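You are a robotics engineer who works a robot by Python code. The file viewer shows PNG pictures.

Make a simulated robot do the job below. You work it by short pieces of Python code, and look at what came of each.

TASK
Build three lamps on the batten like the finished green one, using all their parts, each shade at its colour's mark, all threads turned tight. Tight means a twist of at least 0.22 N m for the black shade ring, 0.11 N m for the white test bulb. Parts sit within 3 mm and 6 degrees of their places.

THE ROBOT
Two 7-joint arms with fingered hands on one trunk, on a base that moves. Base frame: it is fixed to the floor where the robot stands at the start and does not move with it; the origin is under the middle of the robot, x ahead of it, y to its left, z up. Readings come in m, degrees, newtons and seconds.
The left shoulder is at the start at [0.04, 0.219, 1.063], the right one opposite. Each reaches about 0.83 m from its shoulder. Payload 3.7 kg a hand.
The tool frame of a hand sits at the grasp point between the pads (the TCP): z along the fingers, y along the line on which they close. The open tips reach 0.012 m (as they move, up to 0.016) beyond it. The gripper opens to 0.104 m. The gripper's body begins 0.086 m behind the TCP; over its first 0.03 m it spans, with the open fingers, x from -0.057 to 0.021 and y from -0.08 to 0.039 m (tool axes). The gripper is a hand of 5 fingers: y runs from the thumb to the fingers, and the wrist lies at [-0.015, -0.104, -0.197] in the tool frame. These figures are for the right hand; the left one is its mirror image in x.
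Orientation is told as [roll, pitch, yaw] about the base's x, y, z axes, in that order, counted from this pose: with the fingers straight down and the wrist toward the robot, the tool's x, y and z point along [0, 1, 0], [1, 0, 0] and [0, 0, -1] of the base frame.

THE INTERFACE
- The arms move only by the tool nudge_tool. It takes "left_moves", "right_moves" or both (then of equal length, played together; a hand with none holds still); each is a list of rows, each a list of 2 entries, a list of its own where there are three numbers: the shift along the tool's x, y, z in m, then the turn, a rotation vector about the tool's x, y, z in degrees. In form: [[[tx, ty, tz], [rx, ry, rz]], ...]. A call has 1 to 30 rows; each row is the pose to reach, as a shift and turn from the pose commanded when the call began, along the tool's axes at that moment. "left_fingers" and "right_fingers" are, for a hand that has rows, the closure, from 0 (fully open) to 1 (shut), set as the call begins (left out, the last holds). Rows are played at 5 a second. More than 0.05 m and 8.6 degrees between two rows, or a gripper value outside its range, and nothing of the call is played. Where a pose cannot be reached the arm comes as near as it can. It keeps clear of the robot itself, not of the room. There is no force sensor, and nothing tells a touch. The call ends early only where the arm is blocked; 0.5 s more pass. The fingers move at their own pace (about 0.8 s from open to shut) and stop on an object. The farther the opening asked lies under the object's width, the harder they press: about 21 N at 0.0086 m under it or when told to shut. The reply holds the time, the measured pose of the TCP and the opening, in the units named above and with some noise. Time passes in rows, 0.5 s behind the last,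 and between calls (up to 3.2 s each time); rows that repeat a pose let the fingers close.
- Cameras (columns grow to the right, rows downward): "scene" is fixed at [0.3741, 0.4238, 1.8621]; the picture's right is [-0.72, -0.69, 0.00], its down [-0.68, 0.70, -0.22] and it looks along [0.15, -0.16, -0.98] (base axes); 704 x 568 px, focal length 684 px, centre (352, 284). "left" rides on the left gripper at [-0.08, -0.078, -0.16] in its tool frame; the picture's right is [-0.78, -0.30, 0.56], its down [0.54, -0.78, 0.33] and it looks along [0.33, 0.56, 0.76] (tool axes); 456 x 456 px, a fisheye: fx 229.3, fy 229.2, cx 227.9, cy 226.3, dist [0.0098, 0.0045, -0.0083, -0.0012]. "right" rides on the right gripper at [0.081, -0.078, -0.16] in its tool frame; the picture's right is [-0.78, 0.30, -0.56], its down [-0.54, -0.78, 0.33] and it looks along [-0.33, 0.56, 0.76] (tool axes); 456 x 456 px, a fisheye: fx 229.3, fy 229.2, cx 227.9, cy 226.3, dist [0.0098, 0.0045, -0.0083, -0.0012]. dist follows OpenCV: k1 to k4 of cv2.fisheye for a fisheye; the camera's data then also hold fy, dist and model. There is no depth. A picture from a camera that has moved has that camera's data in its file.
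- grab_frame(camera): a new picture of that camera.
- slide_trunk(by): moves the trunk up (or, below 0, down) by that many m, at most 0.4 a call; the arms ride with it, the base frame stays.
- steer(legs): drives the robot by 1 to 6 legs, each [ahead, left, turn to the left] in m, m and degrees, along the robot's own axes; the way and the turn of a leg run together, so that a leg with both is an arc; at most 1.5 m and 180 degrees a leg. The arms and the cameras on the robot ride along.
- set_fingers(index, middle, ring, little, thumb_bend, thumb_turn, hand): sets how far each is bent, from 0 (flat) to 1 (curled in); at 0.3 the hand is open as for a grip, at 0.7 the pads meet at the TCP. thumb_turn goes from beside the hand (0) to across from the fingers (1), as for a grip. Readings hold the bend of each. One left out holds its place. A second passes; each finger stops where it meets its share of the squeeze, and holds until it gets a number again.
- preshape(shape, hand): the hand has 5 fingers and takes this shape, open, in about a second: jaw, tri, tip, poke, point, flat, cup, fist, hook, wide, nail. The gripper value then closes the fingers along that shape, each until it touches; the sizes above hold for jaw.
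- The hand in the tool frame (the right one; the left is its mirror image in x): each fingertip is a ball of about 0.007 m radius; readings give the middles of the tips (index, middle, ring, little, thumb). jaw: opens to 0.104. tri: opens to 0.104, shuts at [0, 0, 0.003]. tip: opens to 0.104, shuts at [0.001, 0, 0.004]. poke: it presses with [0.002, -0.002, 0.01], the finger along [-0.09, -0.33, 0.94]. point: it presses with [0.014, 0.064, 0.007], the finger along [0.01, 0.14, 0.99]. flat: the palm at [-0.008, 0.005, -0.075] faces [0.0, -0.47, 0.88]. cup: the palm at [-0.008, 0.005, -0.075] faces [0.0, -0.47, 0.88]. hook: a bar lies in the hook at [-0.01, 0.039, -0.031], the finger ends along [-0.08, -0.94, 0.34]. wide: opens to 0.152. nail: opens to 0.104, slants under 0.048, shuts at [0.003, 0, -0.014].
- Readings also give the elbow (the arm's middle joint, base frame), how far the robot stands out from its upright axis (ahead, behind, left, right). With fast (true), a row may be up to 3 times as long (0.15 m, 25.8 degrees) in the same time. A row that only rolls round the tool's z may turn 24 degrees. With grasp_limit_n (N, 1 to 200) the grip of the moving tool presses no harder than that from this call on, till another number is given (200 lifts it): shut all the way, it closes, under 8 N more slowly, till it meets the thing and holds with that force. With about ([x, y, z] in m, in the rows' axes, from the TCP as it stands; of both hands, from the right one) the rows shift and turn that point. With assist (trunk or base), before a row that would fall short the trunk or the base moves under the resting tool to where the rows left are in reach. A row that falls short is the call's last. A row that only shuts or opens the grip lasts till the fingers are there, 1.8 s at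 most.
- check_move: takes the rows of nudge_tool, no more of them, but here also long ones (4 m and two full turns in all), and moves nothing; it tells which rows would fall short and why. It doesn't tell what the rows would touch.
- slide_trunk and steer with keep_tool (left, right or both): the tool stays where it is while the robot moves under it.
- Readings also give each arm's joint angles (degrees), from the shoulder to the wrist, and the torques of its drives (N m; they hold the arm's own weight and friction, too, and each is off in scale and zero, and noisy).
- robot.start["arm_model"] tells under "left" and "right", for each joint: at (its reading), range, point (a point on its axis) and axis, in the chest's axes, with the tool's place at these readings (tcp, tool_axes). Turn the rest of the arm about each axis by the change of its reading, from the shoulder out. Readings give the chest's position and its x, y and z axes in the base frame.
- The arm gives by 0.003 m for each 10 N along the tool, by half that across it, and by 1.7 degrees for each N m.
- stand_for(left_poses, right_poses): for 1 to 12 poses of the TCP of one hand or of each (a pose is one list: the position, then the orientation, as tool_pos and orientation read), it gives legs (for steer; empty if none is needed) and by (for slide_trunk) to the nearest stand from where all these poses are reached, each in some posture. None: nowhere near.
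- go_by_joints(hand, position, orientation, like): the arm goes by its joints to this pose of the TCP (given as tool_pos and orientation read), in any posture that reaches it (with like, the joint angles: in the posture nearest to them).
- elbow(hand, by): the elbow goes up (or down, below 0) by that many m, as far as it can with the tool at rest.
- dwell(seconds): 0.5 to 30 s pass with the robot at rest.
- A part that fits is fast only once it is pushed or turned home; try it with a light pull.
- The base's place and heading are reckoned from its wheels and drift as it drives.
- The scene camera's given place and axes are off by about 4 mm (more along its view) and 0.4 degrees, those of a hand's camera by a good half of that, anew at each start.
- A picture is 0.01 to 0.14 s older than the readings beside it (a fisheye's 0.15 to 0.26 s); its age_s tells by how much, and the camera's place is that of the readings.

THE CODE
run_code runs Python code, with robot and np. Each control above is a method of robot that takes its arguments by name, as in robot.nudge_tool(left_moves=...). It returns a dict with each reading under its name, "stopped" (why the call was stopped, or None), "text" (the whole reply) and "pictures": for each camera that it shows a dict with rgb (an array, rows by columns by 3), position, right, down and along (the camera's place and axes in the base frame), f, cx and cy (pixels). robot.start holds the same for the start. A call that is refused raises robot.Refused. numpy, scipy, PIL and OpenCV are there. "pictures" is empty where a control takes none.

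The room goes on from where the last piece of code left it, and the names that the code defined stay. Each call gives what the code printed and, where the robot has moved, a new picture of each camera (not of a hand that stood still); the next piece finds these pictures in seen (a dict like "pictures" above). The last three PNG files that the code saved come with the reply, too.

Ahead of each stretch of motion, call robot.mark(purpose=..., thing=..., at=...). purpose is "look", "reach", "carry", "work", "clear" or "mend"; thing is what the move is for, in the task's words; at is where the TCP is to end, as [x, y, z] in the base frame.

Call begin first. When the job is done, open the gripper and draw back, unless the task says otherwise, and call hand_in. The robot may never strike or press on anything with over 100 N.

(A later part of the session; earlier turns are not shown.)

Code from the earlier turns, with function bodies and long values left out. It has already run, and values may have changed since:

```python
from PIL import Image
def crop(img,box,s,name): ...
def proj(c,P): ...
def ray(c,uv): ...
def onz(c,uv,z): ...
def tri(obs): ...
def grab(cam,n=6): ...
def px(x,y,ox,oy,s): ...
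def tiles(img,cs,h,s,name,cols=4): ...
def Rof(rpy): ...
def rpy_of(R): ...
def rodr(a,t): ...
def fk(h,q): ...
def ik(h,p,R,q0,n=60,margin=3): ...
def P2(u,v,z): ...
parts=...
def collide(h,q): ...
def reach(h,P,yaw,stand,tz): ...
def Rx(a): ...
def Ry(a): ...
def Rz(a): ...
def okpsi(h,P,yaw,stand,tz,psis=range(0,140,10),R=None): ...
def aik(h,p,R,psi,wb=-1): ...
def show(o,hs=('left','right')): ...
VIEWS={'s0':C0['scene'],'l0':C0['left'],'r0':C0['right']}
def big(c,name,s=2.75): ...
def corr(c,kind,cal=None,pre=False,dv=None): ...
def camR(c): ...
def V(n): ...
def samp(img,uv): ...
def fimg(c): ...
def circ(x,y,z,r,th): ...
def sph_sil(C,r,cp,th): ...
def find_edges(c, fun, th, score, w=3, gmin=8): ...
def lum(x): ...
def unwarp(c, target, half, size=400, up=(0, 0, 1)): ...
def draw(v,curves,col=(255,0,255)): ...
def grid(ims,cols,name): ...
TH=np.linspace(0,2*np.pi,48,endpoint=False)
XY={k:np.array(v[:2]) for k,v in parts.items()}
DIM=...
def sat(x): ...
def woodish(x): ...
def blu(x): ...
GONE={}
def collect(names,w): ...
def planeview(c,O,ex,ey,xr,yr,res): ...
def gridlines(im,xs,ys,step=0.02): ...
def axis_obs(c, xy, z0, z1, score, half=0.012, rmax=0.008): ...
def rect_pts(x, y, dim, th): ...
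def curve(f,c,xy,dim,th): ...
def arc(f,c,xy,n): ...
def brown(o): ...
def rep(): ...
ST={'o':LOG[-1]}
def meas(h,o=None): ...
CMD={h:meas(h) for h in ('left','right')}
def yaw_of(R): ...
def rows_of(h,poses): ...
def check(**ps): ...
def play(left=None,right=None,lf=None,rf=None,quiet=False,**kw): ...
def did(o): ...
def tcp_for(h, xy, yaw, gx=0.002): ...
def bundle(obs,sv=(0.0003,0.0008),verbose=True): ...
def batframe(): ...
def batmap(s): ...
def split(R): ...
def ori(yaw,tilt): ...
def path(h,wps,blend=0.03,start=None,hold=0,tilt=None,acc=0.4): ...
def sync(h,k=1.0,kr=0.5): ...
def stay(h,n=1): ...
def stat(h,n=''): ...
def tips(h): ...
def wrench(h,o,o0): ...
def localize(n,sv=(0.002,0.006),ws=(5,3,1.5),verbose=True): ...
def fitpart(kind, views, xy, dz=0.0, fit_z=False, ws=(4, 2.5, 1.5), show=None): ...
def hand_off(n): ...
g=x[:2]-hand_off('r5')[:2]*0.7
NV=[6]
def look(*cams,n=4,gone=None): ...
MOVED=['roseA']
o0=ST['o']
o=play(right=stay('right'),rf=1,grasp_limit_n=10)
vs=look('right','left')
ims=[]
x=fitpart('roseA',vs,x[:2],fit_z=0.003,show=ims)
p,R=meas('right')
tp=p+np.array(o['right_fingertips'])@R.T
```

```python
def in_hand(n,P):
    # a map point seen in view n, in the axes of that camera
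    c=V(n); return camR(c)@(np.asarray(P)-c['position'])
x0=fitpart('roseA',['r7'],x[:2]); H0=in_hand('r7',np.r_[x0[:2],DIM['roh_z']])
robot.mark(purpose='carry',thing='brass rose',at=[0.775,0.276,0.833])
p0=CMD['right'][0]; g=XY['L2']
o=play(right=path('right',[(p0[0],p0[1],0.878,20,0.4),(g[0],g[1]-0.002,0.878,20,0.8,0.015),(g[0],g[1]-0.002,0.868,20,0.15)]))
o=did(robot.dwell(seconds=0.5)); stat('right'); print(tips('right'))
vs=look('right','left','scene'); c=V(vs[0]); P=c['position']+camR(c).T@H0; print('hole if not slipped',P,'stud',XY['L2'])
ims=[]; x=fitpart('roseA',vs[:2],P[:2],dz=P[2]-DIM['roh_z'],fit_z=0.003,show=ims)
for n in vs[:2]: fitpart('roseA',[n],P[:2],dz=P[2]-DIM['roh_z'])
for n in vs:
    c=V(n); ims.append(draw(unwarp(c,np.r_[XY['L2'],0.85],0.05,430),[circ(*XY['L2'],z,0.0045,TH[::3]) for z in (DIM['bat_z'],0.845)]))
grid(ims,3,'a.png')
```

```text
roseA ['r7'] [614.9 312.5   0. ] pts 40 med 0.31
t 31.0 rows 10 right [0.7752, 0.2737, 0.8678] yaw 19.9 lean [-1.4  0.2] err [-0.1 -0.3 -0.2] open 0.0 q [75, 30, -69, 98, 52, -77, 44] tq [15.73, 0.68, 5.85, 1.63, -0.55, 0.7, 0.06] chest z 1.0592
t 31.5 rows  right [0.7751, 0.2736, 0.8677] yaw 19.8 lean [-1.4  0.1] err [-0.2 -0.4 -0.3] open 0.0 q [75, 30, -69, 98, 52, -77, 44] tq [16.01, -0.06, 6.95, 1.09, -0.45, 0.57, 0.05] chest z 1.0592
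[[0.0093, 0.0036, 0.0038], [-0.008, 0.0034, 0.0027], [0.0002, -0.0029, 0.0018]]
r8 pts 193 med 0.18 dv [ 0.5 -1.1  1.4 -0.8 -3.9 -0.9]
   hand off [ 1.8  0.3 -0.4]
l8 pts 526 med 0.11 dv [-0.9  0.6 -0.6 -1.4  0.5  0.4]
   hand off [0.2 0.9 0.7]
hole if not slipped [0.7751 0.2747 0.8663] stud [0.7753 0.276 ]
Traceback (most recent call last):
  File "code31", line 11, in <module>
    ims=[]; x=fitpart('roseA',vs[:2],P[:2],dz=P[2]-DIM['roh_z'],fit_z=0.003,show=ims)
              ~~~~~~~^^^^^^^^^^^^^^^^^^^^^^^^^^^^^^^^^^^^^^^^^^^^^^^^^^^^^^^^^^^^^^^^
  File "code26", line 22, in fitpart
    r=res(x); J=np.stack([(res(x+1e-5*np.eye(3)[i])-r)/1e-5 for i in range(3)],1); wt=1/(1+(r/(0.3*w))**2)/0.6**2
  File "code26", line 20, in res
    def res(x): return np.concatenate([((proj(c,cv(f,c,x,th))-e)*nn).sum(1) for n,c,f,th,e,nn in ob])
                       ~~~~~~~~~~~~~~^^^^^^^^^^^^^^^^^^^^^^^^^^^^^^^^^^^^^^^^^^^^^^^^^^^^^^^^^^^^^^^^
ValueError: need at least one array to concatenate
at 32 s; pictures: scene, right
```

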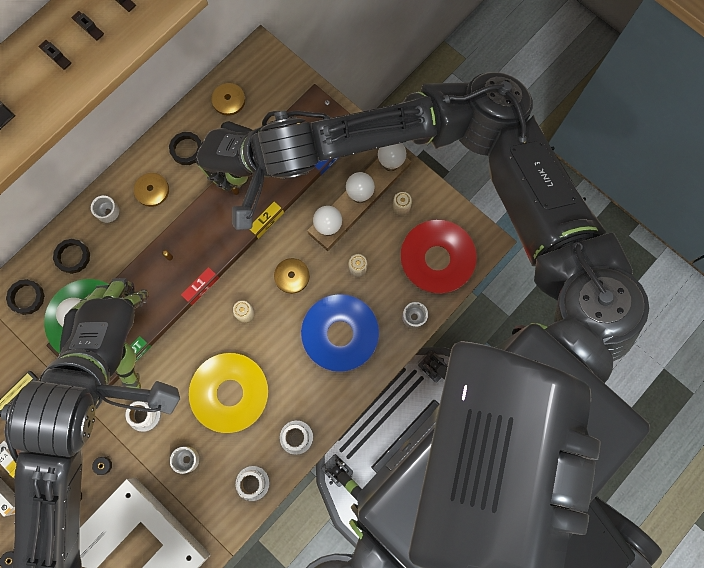

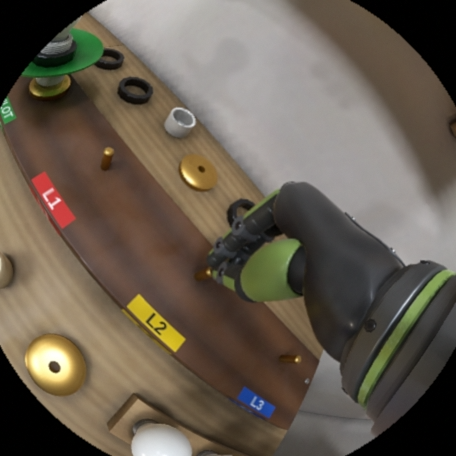

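```python
x=fitpart('roseA',vs,(0.615,0.3125)); XY['roseA']=x[:2].copy()
robot.mark(purpose='mend',thing='brass rose',at=[0.615,0.312,0.811])
g=x[:2]-np.array([0.0005,0.0013])
o0=play(right=path('right',[(g[0],g[1],0.868,20,0.8,0.03),(g[0],g[1],0.826,20,0.3)]),rf=0.31)
o=play(right=path('right',[(g[0],g[1],0.8105,20,0.1)],hold=1))
print(wrench('right',o,o0)[:2],tips('right'))
```

```text
roseA ['r8', 'l8', 's8'] [616.8 310.   -0. ] pts 160 med 0.24
t 33.7 rows 9 right [0.616, 0.3105, 0.8268] yaw 19.8 lean [-1.4  0.2] err [-0.3  1.8  0.8] open 0.0715 q [67, 31, -76, 130, 39, -91, 70] tq [12.06, 0.21, 5.46, 1.42, -0.76, 0.33, -0.03] chest z 1.0618
t 35.1 rows 5 right [0.6162, 0.31, 0.8124] yaw 19.9 lean [-1.3  0.2] err [-0.1  1.3  1.9] open 0.0715 q [66, 31, -77, 129, 36, -90, 70] tq [10.83, -0.11, 4.25, 1.37, -0.37, 0.17, -0.12] chest z 1.0618
(array([ 1.0806, -1.4498,  2.9319]), array([0.3354, 0.1235, 0.1356])) [[0.0094, 0.0429, 0.0042], [-0.0095, 0.043, 0.0048], [-0.0004, -0.0446, 0.0036]]
at 35 s; pictures: scene, right
```

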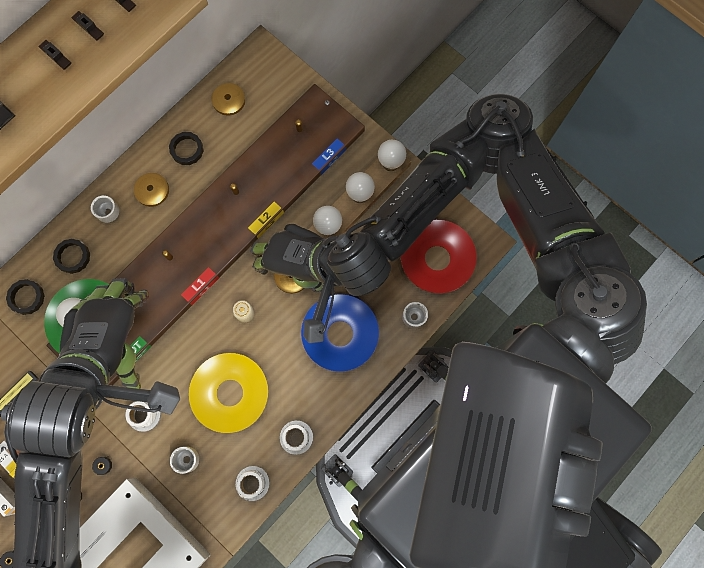

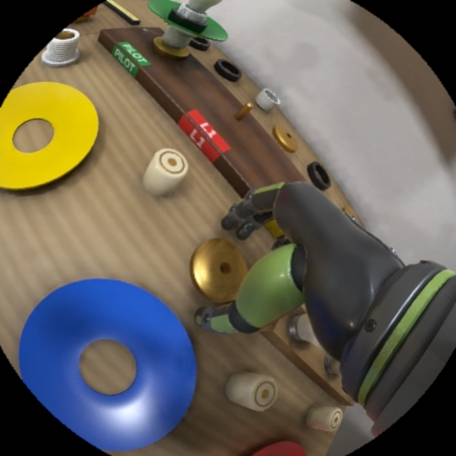

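```python
p0,Rc=CMD['right']
o=play(right=[(p0+[0,0,-0.001],Rc)],rf=1,grasp_limit_n=10); print(tips('right'),o['right_bend'],wrench('right',o,o0)[0])
vs=look('right','left'); ims=[]; x=fitpart('roseA',vs,x[:2],fit_z=0.003,show=ims)
p,R=meas('right'); tp=p+np.array(o['right_fingertips'])@R.T; print(tp[[0,1,4]])
for n in vs:
    c=V(n); ims.append(draw(unwarp(c,p,0.05,430),[sph_sil(t,0.007,c['position'],TH[::2]) for t in tp]))
grid(ims,2,'a.png')
```

```text
t 36.8 rows 1 right [0.6159, 0.3101, 0.8125] yaw 20.0 lean [-1.3  0.2] err [-0.4  1.4  3. ] open 0.0474 q [66, 31, -77, 129, 37, -90, 70] tq [10.46, 0.67, 4.37, 1.16, -0.78, 0.28, -0.05] chest z 1.0618
[[0.0095, 0.0236, 0.0038], [-0.0087, 0.0241, 0.0041], [-0.0004, -0.0395, 0.0026]] [0.57, 0.56, 0.96, 0.97, 0.48, 1.0] [0.7153 0.9783 5.242 ]
r9 pts 323 med 0.15 dv [-0.5 -2.1  1.9  2.5  1.5  1.4]
   hand off [ 2.1  1.7 -1. ]
l9 pts 501 med 0.12 dv [-1.5  1.1  0.1 -1.1  1.5 -0.4]
   hand off [1.  1.5 0.4]
roseA ['r9', 'l9'] [610.9 309.    1.2] pts 82 med 0.32
[[0.6349 0.3271 0.8093]
 [0.6416 0.3102 0.8089]
 [0.579  0.2962 0.809 ]]
at 37 s; pictures: scene, right, a.png
```

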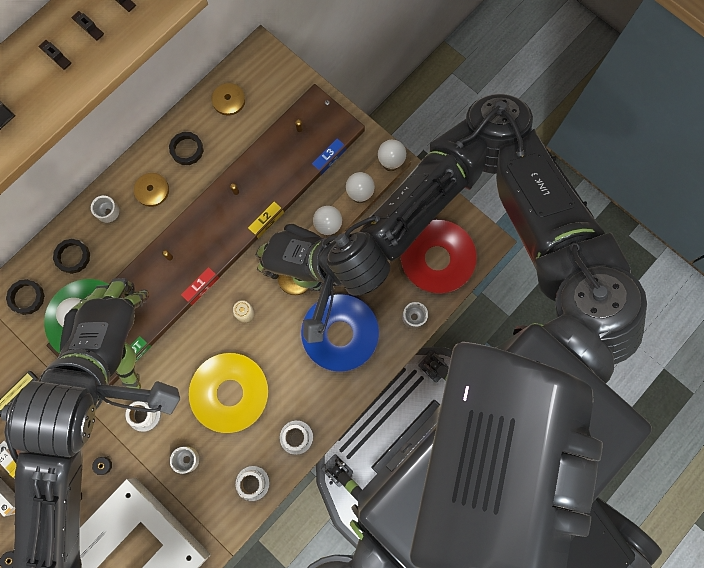

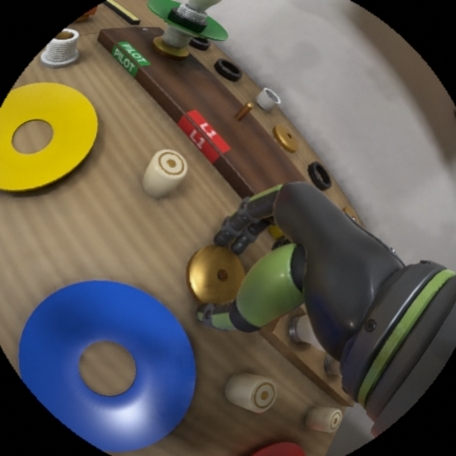

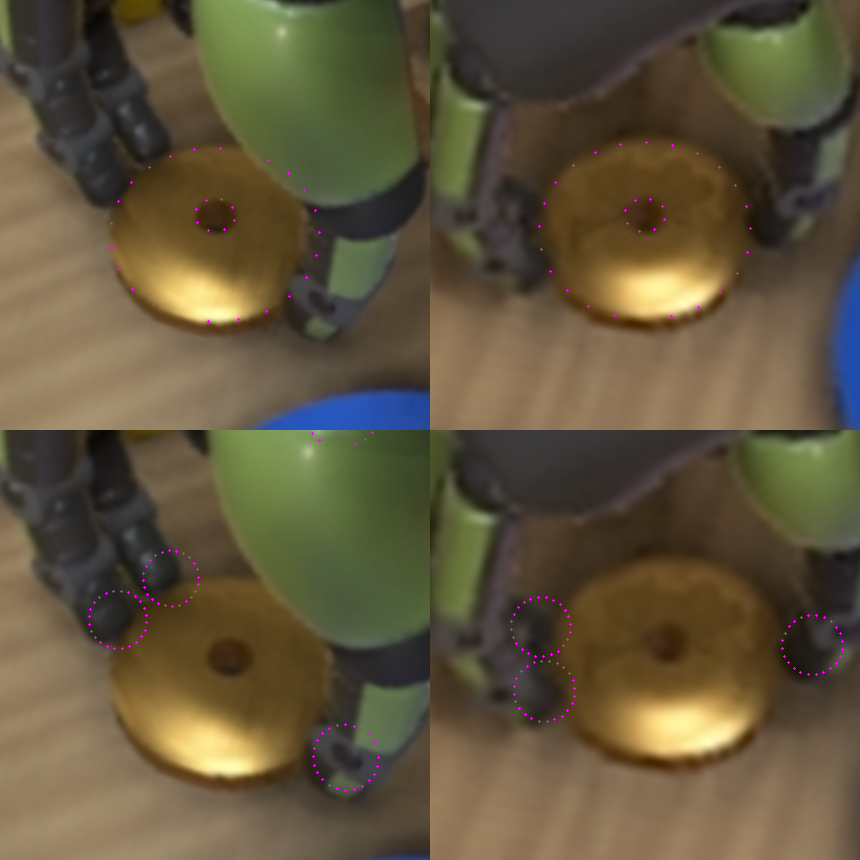

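```python
p0,Rc=CMD['right']
o=play(right=path('right',[(p0[0],p0[1],0.828,20,0.08)],hold=1)); print(tips('right'),o['right_bend'])
vs=look('right','left'); ims=[]
p,R=meas('right'); tp=p+np.array(o['right_fingertips'])@R.T; print(tp[[0,1,4]])
for n in vs:
    c=V(n); ims.append(draw(unwarp(c,p,0.05,430),[sph_sil(t,0.007,c['position'],TH[::2]) for t in tp]))
grid(ims,2,'a.png')
```

```text
t 38.3 rows 7 right [0.616, 0.3085, 0.8282] yaw 19.7 lean [-1.5  0.1] err [-0.3 -0.2  0.2] open 0.0442 q [67, 31, -76, 130, 39, -92, 70] tq [13.2, -0.05, 5.38, 1.38, -0.75, 0.37, -0.03] chest z 1.0618
[[0.0095, 0.0236, 0.0038], [-0.0081, 0.0253, 0.0039], [-0.0006, -0.0386, 0.0033]] [0.57, 0.56, 1.0, 1.0, 0.48, 1.0]
r10 pts 378 med 0.15 dv [-1.9 -1.5  1.6  0.2  1.3 -0.4]
   hand off [ 0.9  2.2 -1.7]
l10 pts 494 med 0.11 dv [-1.   0.8 -0.5 -1.2  0.9 -0.1]
   hand off [0.3 1.2 0.7]
[[0.6351 0.3254 0.825 ]
 [0.6426 0.3094 0.8249]
 [0.58   0.295  0.8239]]
at 38 s; pictures: scene, right, a.png
```

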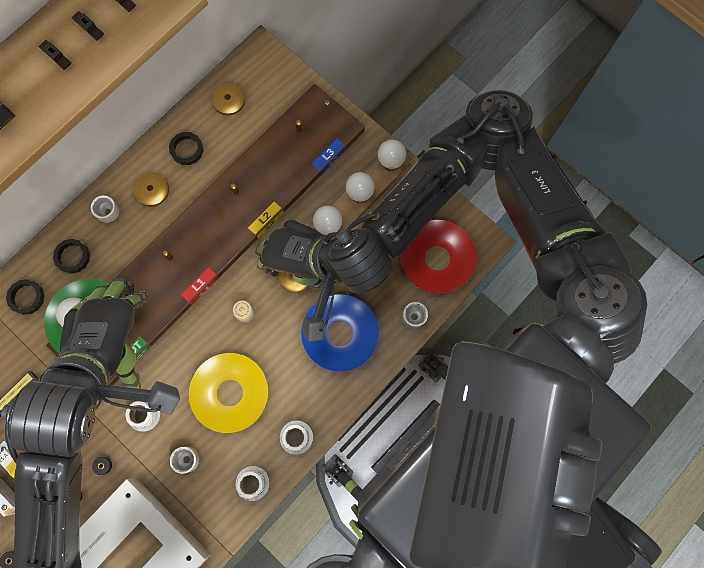

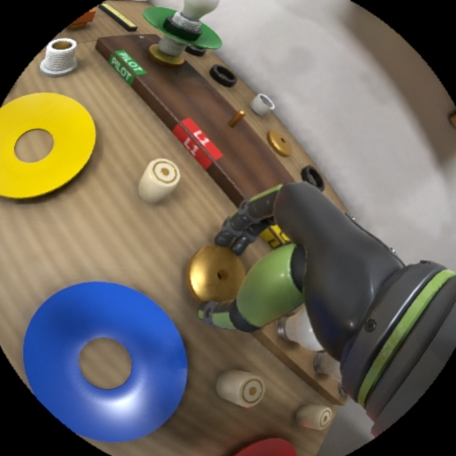

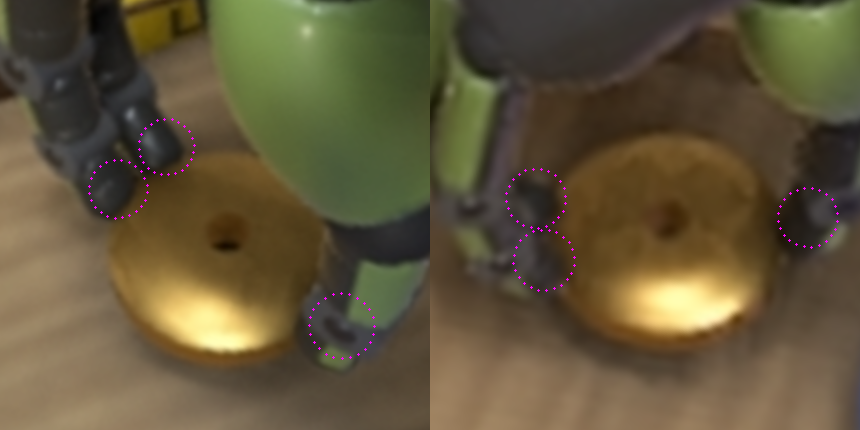

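```python
x=fitpart('roseA',vs,(0.610,0.307),dz=0.0155,fit_z=0.002)
H0=in_hand(vs[0],np.r_[x[:2],DIM['roh_z']+x[2]]); off=x[:2]-p[:2]; print(off)
robot.mark(purpose='carry',thing='brass rose',at=[0.780,0.279,0.833])
p0=CMD['right'][0]; g=XY['L2']-off
o=play(right=path('right',[(p0[0],p0[1],0.872,20,0.3),(g[0],g[1],0.872,20,0.55,0.01),(g[0],g[1],0.866,20,0.12)],acc=0.25))
o=did(robot.dwell(seconds=0.5)); stat('right'); print(tips('right'))
vs=look('right','left','scene'); c=V(vs[0]); P=c['position']+camR(c).T@H0; print('hole if not slipped',P,'stud',XY['L2'])
ims=[]
for n in vs:
    c=V(n); ims.append(draw(unwarp(c,np.r_[XY['L2'],0.85],0.05,430),[circ(*XY['L2'],z,0.0045,TH[::3]) for z in (DIM['bat_z'],0.845)]))
try:
    x=fitpart('roseA',vs[:2],P[:2],dz=P[2]-DIM['roh_z'],fit_z=0.003,show=ims)
    for n in vs[:2]: fitpart('roseA',[n],P[:2],dz=P[2]-DIM['roh_z'])
except Exception as e: print(e)
grid(ims,3,'a.png')
```

```text
roseA ['r10', 'l10'] [610.6 308.3  16.1] pts 70 med 0.44
[-0.0054 -0.0002]
t 41.0 rows 12 right [0.7813, 0.2761, 0.8653] yaw 19.8 lean [-1.4  0.3] err [ 0.6 -0.1 -0.7] open 0.0442 q [75, 29, -69, 96, 52, -76, 44] tq [15.79, 0.07, 6.48, 1.39, -0.6, 0.73, 0.0] chest z 1.0589
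t 41.5 rows  right [0.7811, 0.2763, 0.8656] yaw 19.8 lean [-1.5  0.1] err [ 0.4  0.1 -0.4] open 0.0441 q [75, 29, -69, 97, 52, -76, 44] tq [16.11, 0.48, 6.06, 1.29, -0.52, 0.68, 0.03] chest z 1.059
[[0.0095, 0.0236, 0.0038], [-0.0096, 0.0249, 0.0043], [-0.0003, -0.0393, 0.0027]]
r11 pts 177 med 0.21 dv [-0.7 -1.   2.1 -3.2 -5.4  0.2]
   hand off [ 1.5  1.  -1.6]
l11 pts 534 med 0.11 dv [-0.8  0.7 -0.7 -1.3  0.4  0.3]
   hand off [0.  1.  0.8]
hole if not slipped [0.7757 0.2756 0.8684] stud [0.7753 0.276 ]
roseA ['r11', 'l11'] [774.7 275.6  55.5] pts 63 med 0.27
roseA ['r11'] [774.9 275.5  55.3] pts 32 med 0.23
roseA ['l11'] [774.3 275.9  55.3] pts 33 med 0.34
at 42 s; pictures: scene, right, a.png
```

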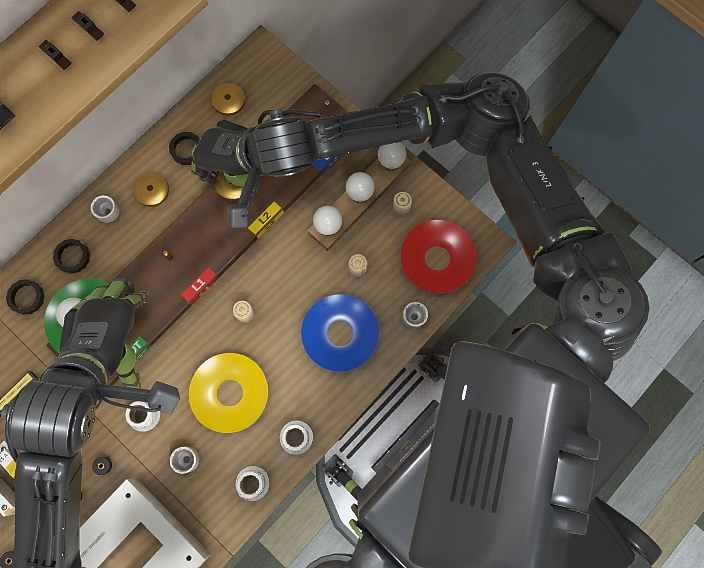

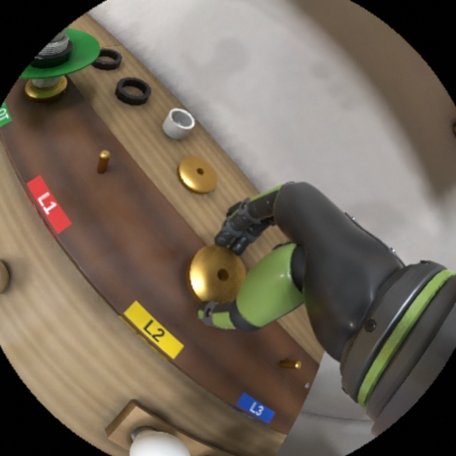

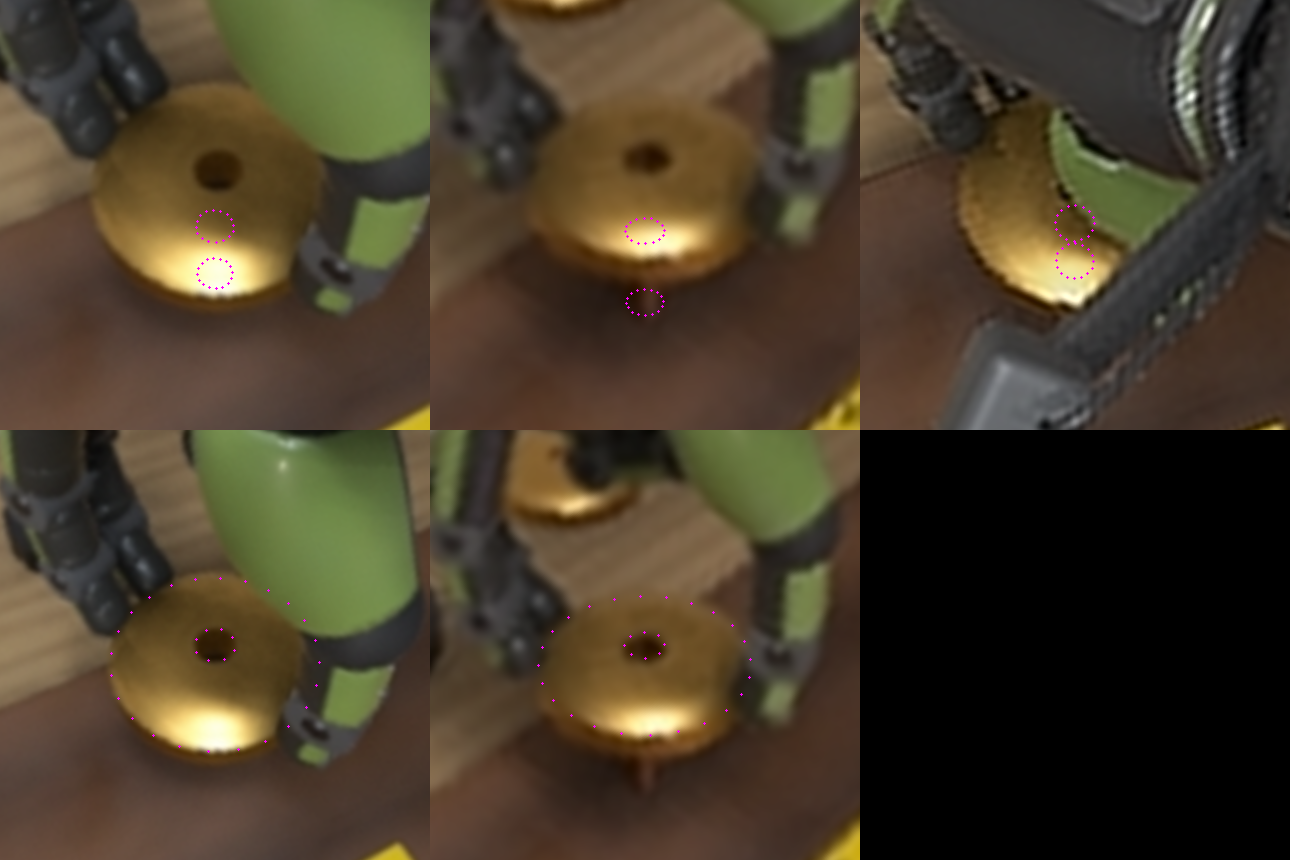

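```python
o0=ST['o']; p0=CMD['right'][0]; g=p0[:2]+[0.0005,0.0004]
o=play(right=path('right',[(*g,0.863,20,0.1,0.002),(*g,0.849,20,0.09)])); F=wrench('right',o,o0)[0]; print(F,tips('right'))
if abs(F[2])<4 and abs(o['right_opening']-o0['right_opening'])<0.003:
    o=play(right=path('right',[(*g,0.8318,20,0.12)])); print(wrench('right',o,o0)[0],tips('right'))
vs=look('right','left'); ims=[]
for n in vs:
    c=V(n); ims.append(draw(unwarp(c,np.r_[XY['L2'],0.835],0.05,430),[circ(*XY['L2'],z,r,TH[::2]) for z,r in ((DIM['bat_z'],0.0275),(0.845,0.0045))]))
grid(ims,2,'a.png')
```

```text
t 42.8 rows 5 right [0.7814, 0.2784, 0.8491] yaw 19.8 lean [-1.5  0.1] err [0.2 1.8 0.1] open 0.0437 q [73, 29, -70, 96, 50, -74, 44] tq [15.85, 0.4, 6.47, 1.33, -0.66, 0.42, -0.01] chest z 1.059
[ 0.5697 -0.2161 -0.3289] [[0.0095, 0.0236, 0.0038], [-0.0096, 0.0249, 0.0043], [-0.0019, -0.0379, 0.0033]]
t 43.9 rows 4 right [0.7812, 0.2777, 0.8323] yaw 19.8 lean [-1.5  0.2] err [0.  1.1 0.5] open 0.0437 q [72, 29, -71, 96, 48, -73, 45] tq [15.18, 0.62, 5.74, 1.17, -0.66, 0.46, 0.02] chest z 1.059
[0.726  0.0544 1.6429] [[0.0104, 0.0241, 0.004], [-0.0096, 0.0249, 0.0043], [-0.0019, -0.0379, 0.0033]]
r12 pts 167 med 0.19 dv [ 1.6 -3.2  0.4  0.4 -4.1 -0.7]
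   hand off [2.8 1.3 1.8]
l12 pts 517 med 0.11 dv [-0.8  0.5 -0.7 -1.5  0.5  0.4]
   hand off [0.1 0.9 0.9]
at 44 s; pictures: scene, right, a.png
```

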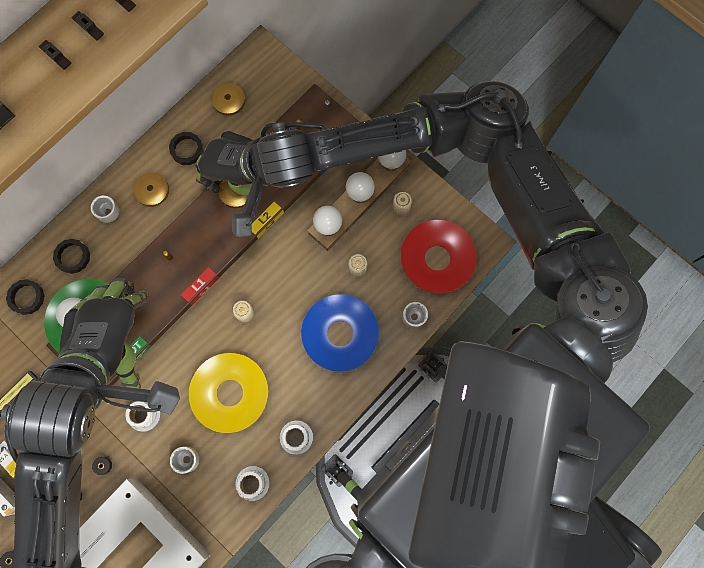

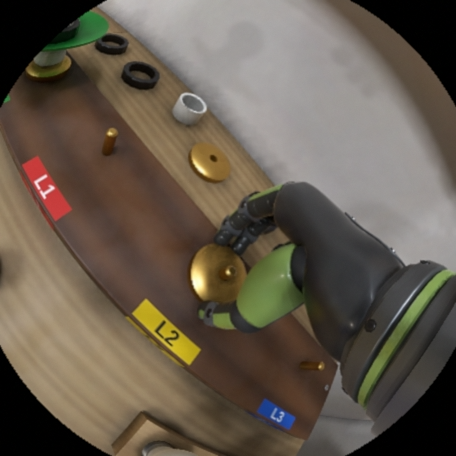

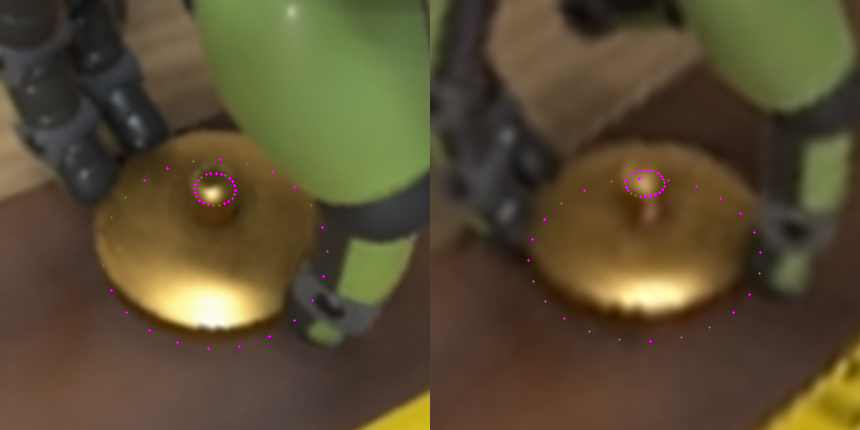

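```python
def pb(x,y): return np.array([x/2.75-0.5,y/2.75-0.5])
l2,r2,l0,r1=V('l2'),V('r2'),V('l0'),V('r1')
print('shelf front-bottom right',tri([(l2,pb(455,12)),(l0,pb(545,74)),(r1,(373,66))]))
print('shelf front-bottom left',tri([(l2,pb(88,495)),(l0,pb(252,369)),(r2,pb(908,50))]))
print('bracket right low',tri([(l2,pb(383,167)),(l0,pb(522,133)),(r2,pb(1150,562))]))
print('bracket left low',tri([(l2,pb(190,470)),(l0,pb(335,315)),(r2,pb(936,206))]))
ims=[]
for n in ('l0','l2','r1','r2'):
    im,xs,ys=planeview(V(n),[0.968,0,0],[0,-1,0],[0,0,-1],(-0.8,-0.05),(-1.25,-0.95),0.0012); ims.append(gridlines(im,xs,ys,0.05))
grid(ims,2,'a.png')
im,xs,ys=planeview(V('s1'),[0,0,0.802],[0,1,0],[1,0,0],(0.03,0.68),(0.85,1.0),0.0005)
im2,xs,ys=planeview(V('l5'),[0,0,0.802],[0,1,0],[1,0,0],(0.03,0.68),(0.85,1.0),0.0005)
im3,xs,ys=planeview(V('r8'),[0,0,0.802],[0,1,0],[1,0,0],(0.03,0.68),(0.85,1.0),0.0005)
grid([gridlines(i,xs,ys) for i in (im,im2,im3)],1,'b.png')
p,R=meas('right'); print((V('l12')['position']-p)@R)
im,xs,ys=planeview(V('l12'),p+R@[0.0,0,0],R[:,1],R[:,2],(-0.22,0.1),(-0.30,0.03),0.0005); Image.fromarray(gridlines(im,xs,ys)).save('c.png')
```

```text
shelf front-bottom right (array([0.8583, 0.1707, 1.1472]), [array([-2.3, -0.2]), array([ 2.8, -4.4]), array([-5.3, -1.6])])
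shelf front-bottom left (array([0.8383, 0.5216, 1.1456]), [array([-0.5, -0.2]), array([0. , 0.1]), array([-0.2,  0.3])])
bracket right low (array([0.9612, 0.2245, 1.0912]), [array([-0.6, -0.8]), array([ 0.1, -0. ]), array([-1.1, -0. ])])
bracket left low (array([0.9504, 0.4823, 1.0908]), [array([-0.6,  0. ]), array([-0.2,  0.6]), array([0.6, 0.9])])
[ 0.3113 -0.1265 -0.3212]
at 44 s; pictures: a.png, b.png, c.png
```

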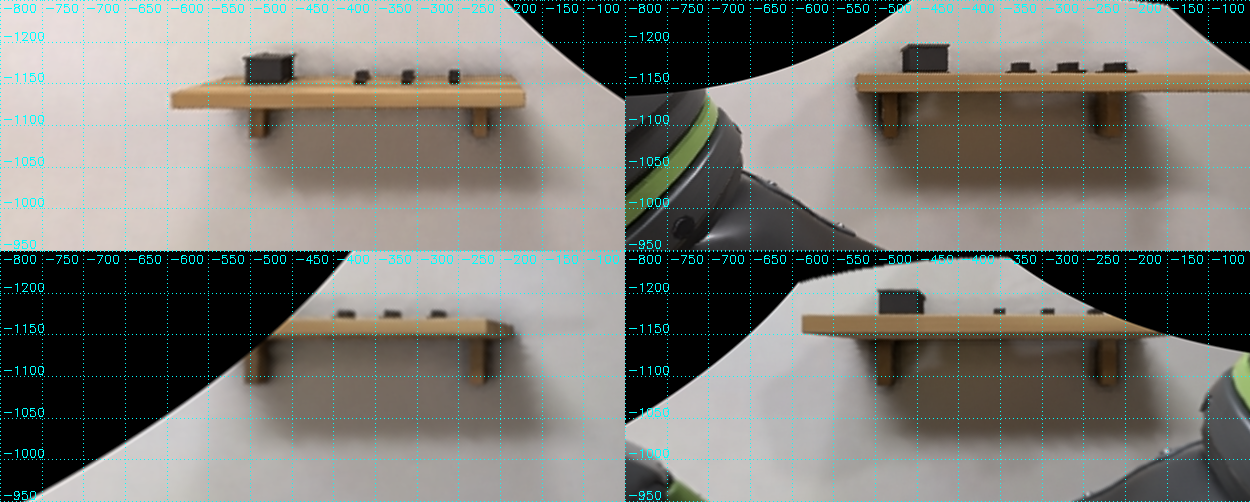

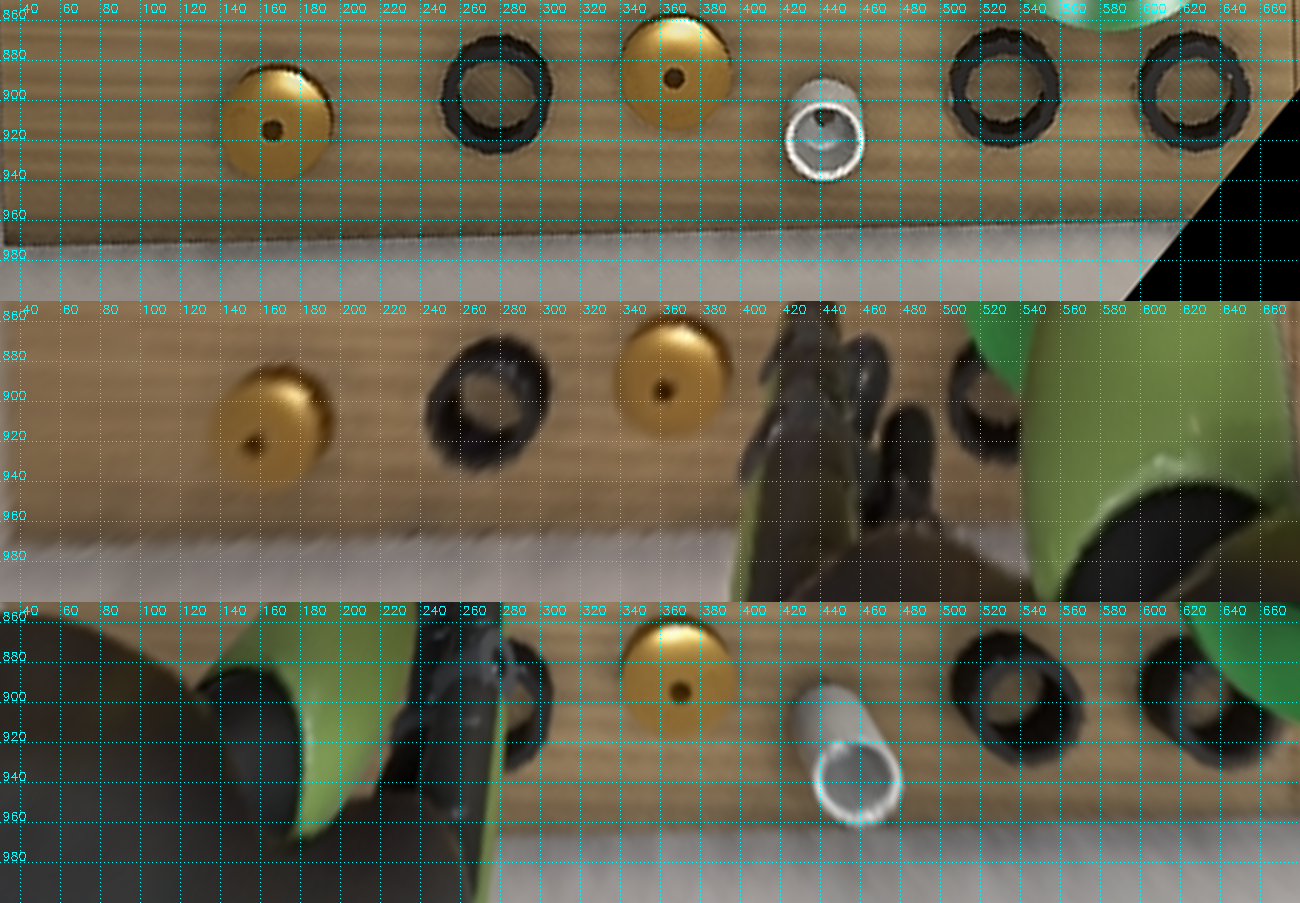

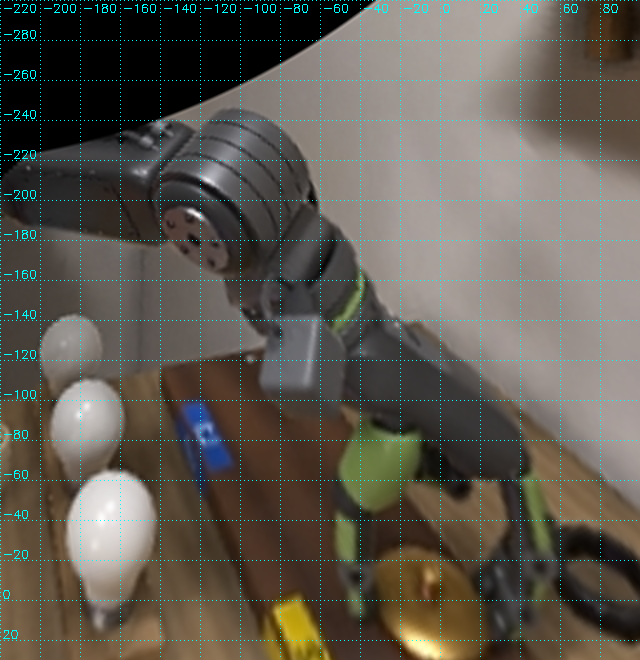

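```python
TZ=0.802; BZ=0.8215
LAMP={'pilot':7,'L1':0,'L2':1,'L3':0}
def hand_spheres(h,w,shape='tri'):
    a=w/2+0.008; sp=[]
    for x in ((0.009,-0.009) if shape=='tri' else (0.006,-0.011,-0.028,-0.043)):
        sp+=[(x,a,0.004,0.007),(x,a+0.006,-0.012,0.008),(x*1.3,max(0.045+0.2*w,a+0.006),-0.036,0.009)]
    sp+=[(x,0.03,-0.078,0.012) for x in (0.013,-0.007,-0.027,-0.047)]
    sp+=[(-0.035,0,-0.095,0.024),(0,0,-0.095,0.024),(-0.033,-0.035,-0.115,0.025),(0,-0.035,-0.115,0.025),(-0.015,-0.06,-0.14,0.04),(-0.015,-0.104,-0.197,0.052)]
    sp+=[(0,-0.033,-0.07,0.019),(0,-0.032-0.15*w,-0.045,0.012),(0,-a-0.006,-0.014,0.009),(0,-a,0.003,0.007)]
    sp+=[(-0.027,0.022,-0.036,0.01),(-0.042,0.017,-0.048,0.01),(-0.025,-0.007,-0.055,0.008),(0.086,-0.086,-0.172,0.03),(0.04,-0.09,-0.175,0.015)]
    sp=np.array(sp)
    if h=='left': sp[:,0]*=-1
    return sp
def cyl(P,xy,r,z0,z1):
    dr=np.linalg.norm(P[:,:2]-xy,axis=1)-r; dz=np.maximum(z0-P[:,2],P[:,2]-z1)
    return np.where((dr<0)&(dz<0),np.maximum(dr,dz),np.hypot(np.maximum(dr,0),np.maximum(dz,0)))
def box(P,lo,hi): return np.linalg.norm(np.maximum(np.maximum(np.array(lo)-P,P-np.array(hi)),0),axis=1)
SZ={'rose':(0.0275,0.011),'cap':(0.0195,0.028),'ins':(0.0145,0.034),'shell':(0.025,0.034),'ring':(0.027,0.012),'bulb':(0.0225,0.081)}
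def world(P):
    Q=P.copy(); Q[:,0]+=0.0215*(P[:,1]-0.35)
    d={'wall':0.9655-Q[:,0],'shelf':np.minimum(box(Q,(0.84,0.175,1.142),(1,0.53,1.2)),np.minimum(box(Q,(0.90,0.21,1.09),(1,0.24,1.15)),box(Q,(0.90,0.468,1.09),(1,0.498,1.15)))),
       'batten':box(Q,(0.699,0.05,0.7),(0.812,0.65,BZ)),'rack':box(P,(0.608,0.04,0.7),(0.648,0.245,0.82)),'next':np.minimum(box(P,(0.38,0.69,0.7),(0.56,1.1,0.84)),box(P,(0.6,0.72,0.7),(0.75,1.1,0.89)))}
    for k in parts:
        if k in MOVED or k[0]=='L': continue
        r,hh=SZ.get(k[:-1],(0.0605,0.0145)); d[k]=cyl(P,XY[k],r,TZ,TZ+hh)
    for k,n in LAMP.items():
        e=cyl(P,XY[k],0.0045,BZ,0.848)
        for i,(r,z0,z1) in enumerate([(0.0275,BZ,0.8325),(0.0195,0.83,0.861),(0.0145,0.84,0.873),(0.022,0.86,0.895),(0.0605,0.872,0.882),(0.027,0.868,0.88),(0.0225,0.89,0.951)]):
            if n>i: e=np.minimum(e,cyl(P,XY[k],r,z0,z1))
        d[k]=e
    return d
def body(h,p,R,w,q,shape='tri'):
    sp=hand_spheres(h,w,shape); P=p+sp[:,:3]@R.T; o=ST['o']; ch=np.array(o['chest position'])
    q,e=ik(h,p-ch,R,q,25); pts=fk(h,q)[2]+ch
    A=[pts[5]+(pts[3]-pts[5])*t for t in (0.25,0.5,0.75,1)]+[pts[3]+(pts[1]-pts[3])*t for t in (0.33,0.66)]
    return np.vstack([P,A]),np.r_[sp[:,3],[0.04,0.042,0.048,0.06,0.058,0.058]],q,e
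def clear(h,poses,w,skip=(),shape='tri',other=None,lim=0.02):
    q=np.array(ST['o'][h+'_joint angles']); best={}; g='left' if h=='right' else 'right'; qo=np.array(ST['o'][g+'_joint angles']); emax=0
    for i,(p,R) in enumerate(poses):
        P,r,q,e=body(h,p,R,w,q,shape); emax=max(emax,e); d=world(P)
        po,Ro=other[min(i,len(other)-1)] if other else CMD[g]
        Po,ro,qo,_=body(g,po,Ro,0.09,qo); d['other arm']=(np.linalg.norm(P[:,None]-Po[None],axis=2)-ro[None]).min(1)
        d['self']=np.full(len(r),collide(h,q))+r
        for k,v in d.items():
            m=(v-r).min()
            if k not in skip and m<best.get(k,(1,))[0]: best[k]=(m,i,int((v-r).argmin()))
    print(h,len(poses),'rows; near:',{k:(round(v[0]*1000),v[1],v[2]) for k,v in best.items() if v[0]<lim},'ik %.1f'%(emax*1000),'q',q.round().astype(int).tolist())
HO={'right':np.array([0.0017,0.001]),'left':np.array([0.0003,0.001])}
p0=CMD['right'][0]; g=XY['roseC']-HO['right']
pp=path('right',[(p0[0],p0[1],0.872,20,0.5,0.02),(0.83,0.225,0.868,-15,1,0.05),(*g,0.86,-45,1,0.02),(*g,0.828,-45,0.25)])
clear('right',pp,0.07); print(check(right=pp))
```

```text
right 14 rows; near: {'wall': (3, 12, 2), 'batten': (8, 0, 19), 'roseC': (12, 13, 19), 'L2': (3, 0, 19)} ik 0.0 q [79, 10, -72, 48, 33, -88, 80]
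every row is in reach
right fingertips at the last pose, as now bent (base frame): [[0.932, 0.158, 0.824], [0.919, 0.144, 0.824], [0.886, 0.154, 0.894], [0.876, 0.147, 0.899], [0.881, 0.194, 0.824]]
at 44 s; pictures: scene
```

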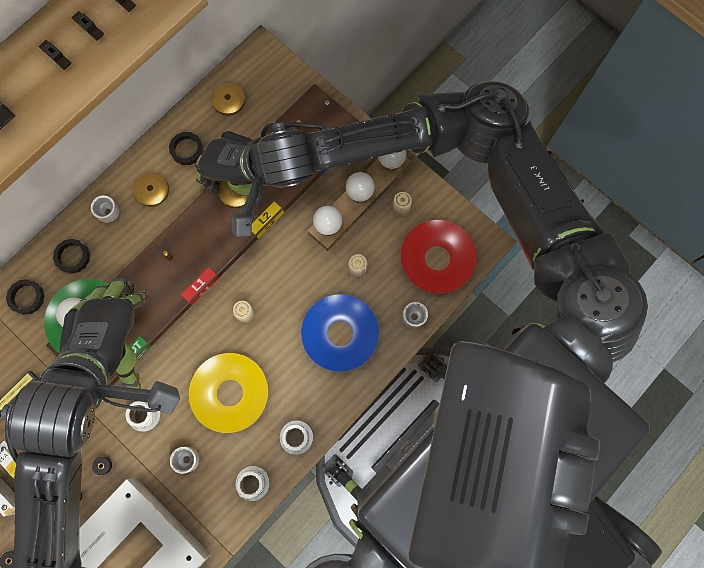

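```python
_hs=hand_spheres
def hand_spheres(h,w,shape='tri'):
    sp=_hs(h,w,shape); sp[2,1]=max(0.02+0.27*w,w/2+0.008); sp[2,2]=-0.028; return sp
robot.mark(purpose='clear',thing='brass rose',at=[0.781,0.277,0.87])
o=play(right=stay('right'),rf=0.33,quiet=True); print(tips('right'))
robot.mark(purpose='reach',thing='brass rose',at=[0.908,0.168,0.8125])
o=play(right=pp); print(tips('right'))
MOVED=['roseA']
vs=look('right','left','scene'); ims=[]
x=fitpart('roseC',vs[:1],XY['roseC'],show=ims)
y=fitpart('roseA',vs[1:],XY['L2'],dz=BZ-TZ,fit_z=0.003,show=ims)
grid(ims,3,'a.png')
```

```text
[[0.009, 0.0418, 0.004], [-0.0088, 0.0416, 0.0043], [-0.0003, -0.0436, 0.0032]]
t 48.5 rows 14 right [0.9081, 0.1686, 0.8281] yaw -45.2 lean [-1.2  0.3] err [-0.3  1.   0.1] open 0.0695 q [78, 10, -70, 49, 32, -88, 80] tq [19.3, -0.52, 3.84, 2.63, -0.77, 0.21, 0.03] chest z 1.0609
[[0.009, 0.0418, 0.004], [-0.0088, 0.0416, 0.0043], [-0.0004, -0.0427, 0.0031]]
r13 pts 70 med 0.29 dv [ 0.1  3.2  0.4 -1.9 -0.5 -2.8]
   hand off [-2.9  0.3 -1.3]
l13 pts 558 med 0.1 dv [-0.8  0.3 -0.6 -1.6  0.6  0.4]
   hand off [0.2 0.7 0.7]
roseC ['r13'] [909.5 168.7   0. ] pts 62 med 0.52
roseA ['l13', 's13'] [775.6 275.7  20.5] pts 97 med 0.23
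at 49 s; pictures: scene, right, a.png
```

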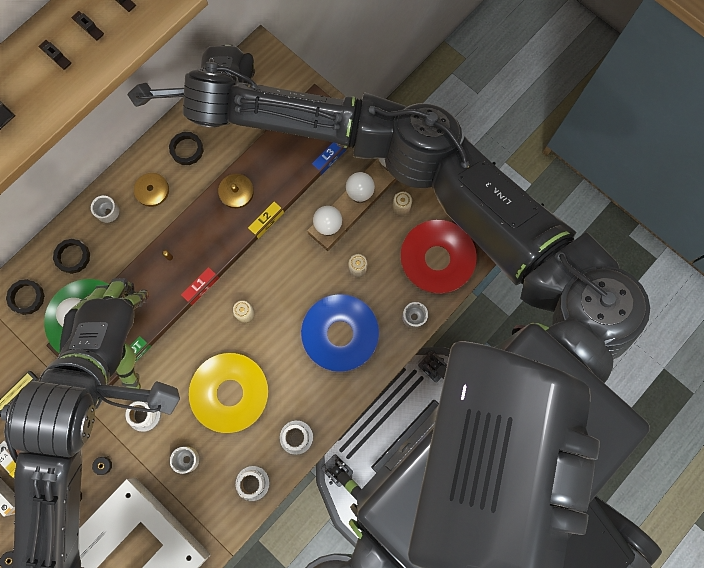

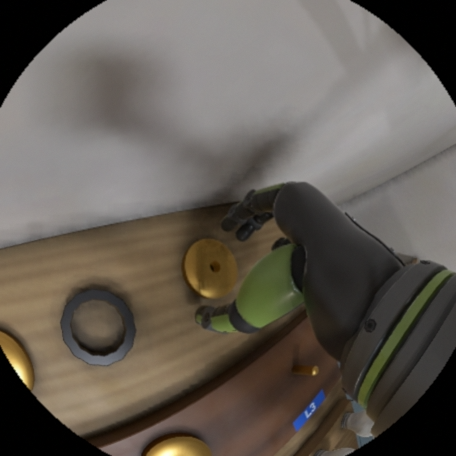

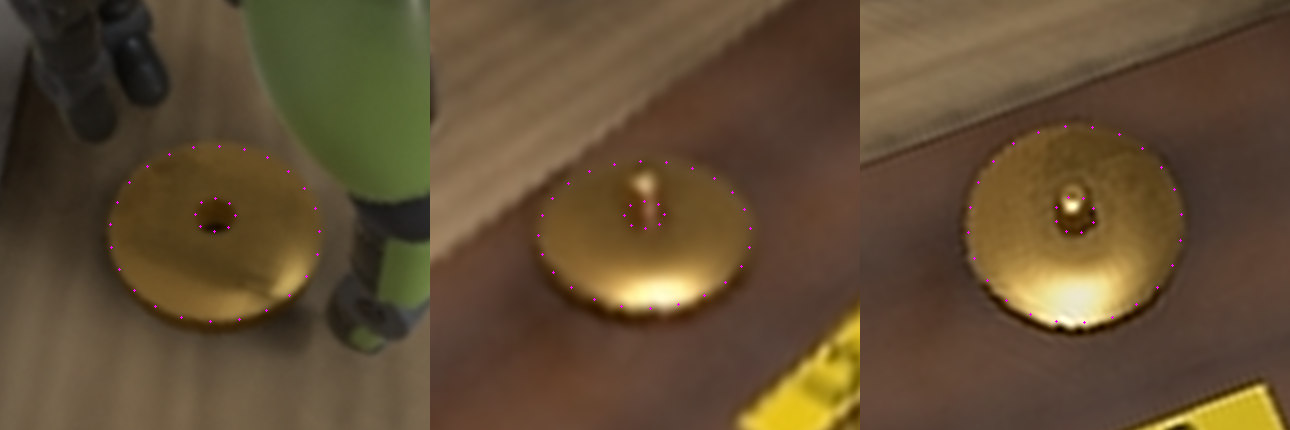

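```python
def rel(n,P):
    # a map point as the robot's own readings would place it, by way of hand view n
    c=V(n); c0=corr(VIEWS[n],n[0]); return c0['position']+camR(c0).T@(camR(c)@(np.asarray(P)-c['position']))
P=rel(vs[0],np.r_[x[:2],0.808]); print(P)
o0=ST['o']; g=P[:2]-(meas('right')[0]-CMD['right'][0])[:2]
o=play(right=path('right',[(*g,0.822,-45,0.12,0.002),(*g,0.8108,-45,0.1)],hold=1))
print(wrench('right',o,o0)[:2],tips('right'))
```

```text
[0.9128 0.1683 0.8094]
t 50.1 rows 6 right [0.9139, 0.1672, 0.8103] yaw -45.1 lean [-1.1  0.3] err [ 0.8 -0.1 -0.5] open 0.0694 q [78, 9, -72, 45, 33, -85, 80] tq [17.23, -1.03, 3.43, 1.33, -0.47, 0.18, 0.0] chest z 1.0605
(array([-11.8788,  -3.2951,   4.3222]), array([ 0.7048, -2.1524,  1.0253])) [[0.009, 0.0418, 0.004], [-0.0088, 0.0416, 0.0043], [-0.0004, -0.0427, 0.0031]]
at 50 s; pictures: scene, right
```

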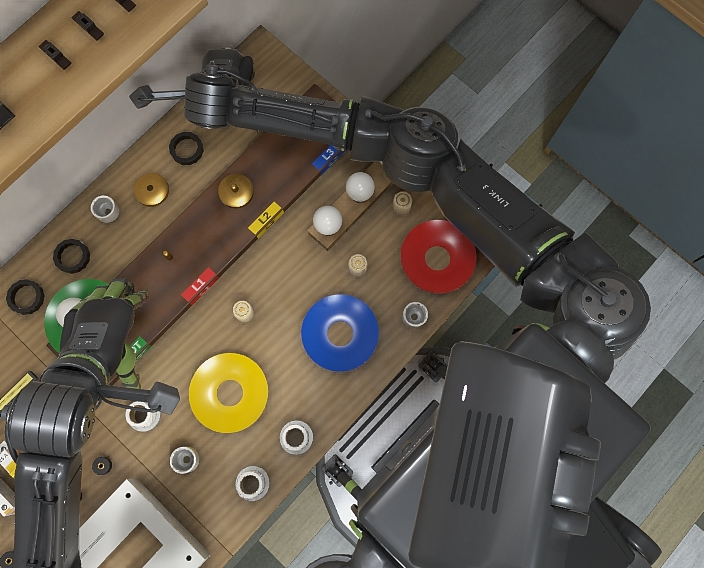

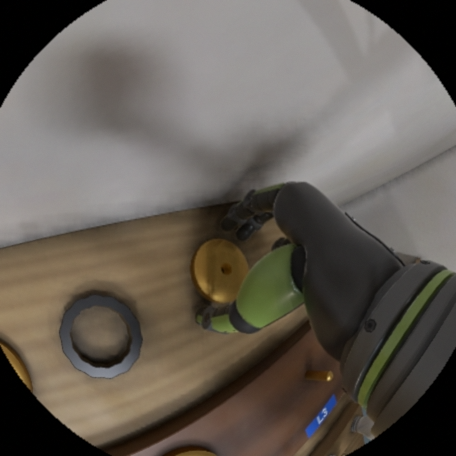

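```python
p0,Rc=CMD['right']
o=play(right=[(p0+[0,0,-0.002],Rc)],rf=1,grasp_limit_n=10); print(tips('right'))
vs=look('right'); ims=[]; x=fitpart('roseC',vs,XY['roseC'],show=ims); print(rel(vs[0],np.r_[x[:2],TZ]))
grid(ims,1,'a.png')
```

```text
t 50.8 rows 1 right [0.9122, 0.1692, 0.8121] yaw -45.0 lean [-1.   0.3] err [-0.9  1.9  3.3] open 0.0588 q [78, 9, -72, 45, 33, -85, 80] tq [16.16, 0.92, 2.45, 0.46, -0.74, 0.26, -0.11] chest z 1.0621
[[0.0098, 0.0344, 0.0035], [-0.0094, 0.0339, 0.0047], [-0.0006, -0.0412, 0.002]]
r14 pts 57 med 0.19 dv [-0.1  1.6 -1.7 -0.8 -1.2 -0.2]
   hand off [-1.7  1.4  0.6]
roseC ['r14'] [909.9 168.5   0. ] pts 42 med 0.39
[0.9116 0.1668 0.8015]
at 51 s; pictures: scene, right, a.png
```

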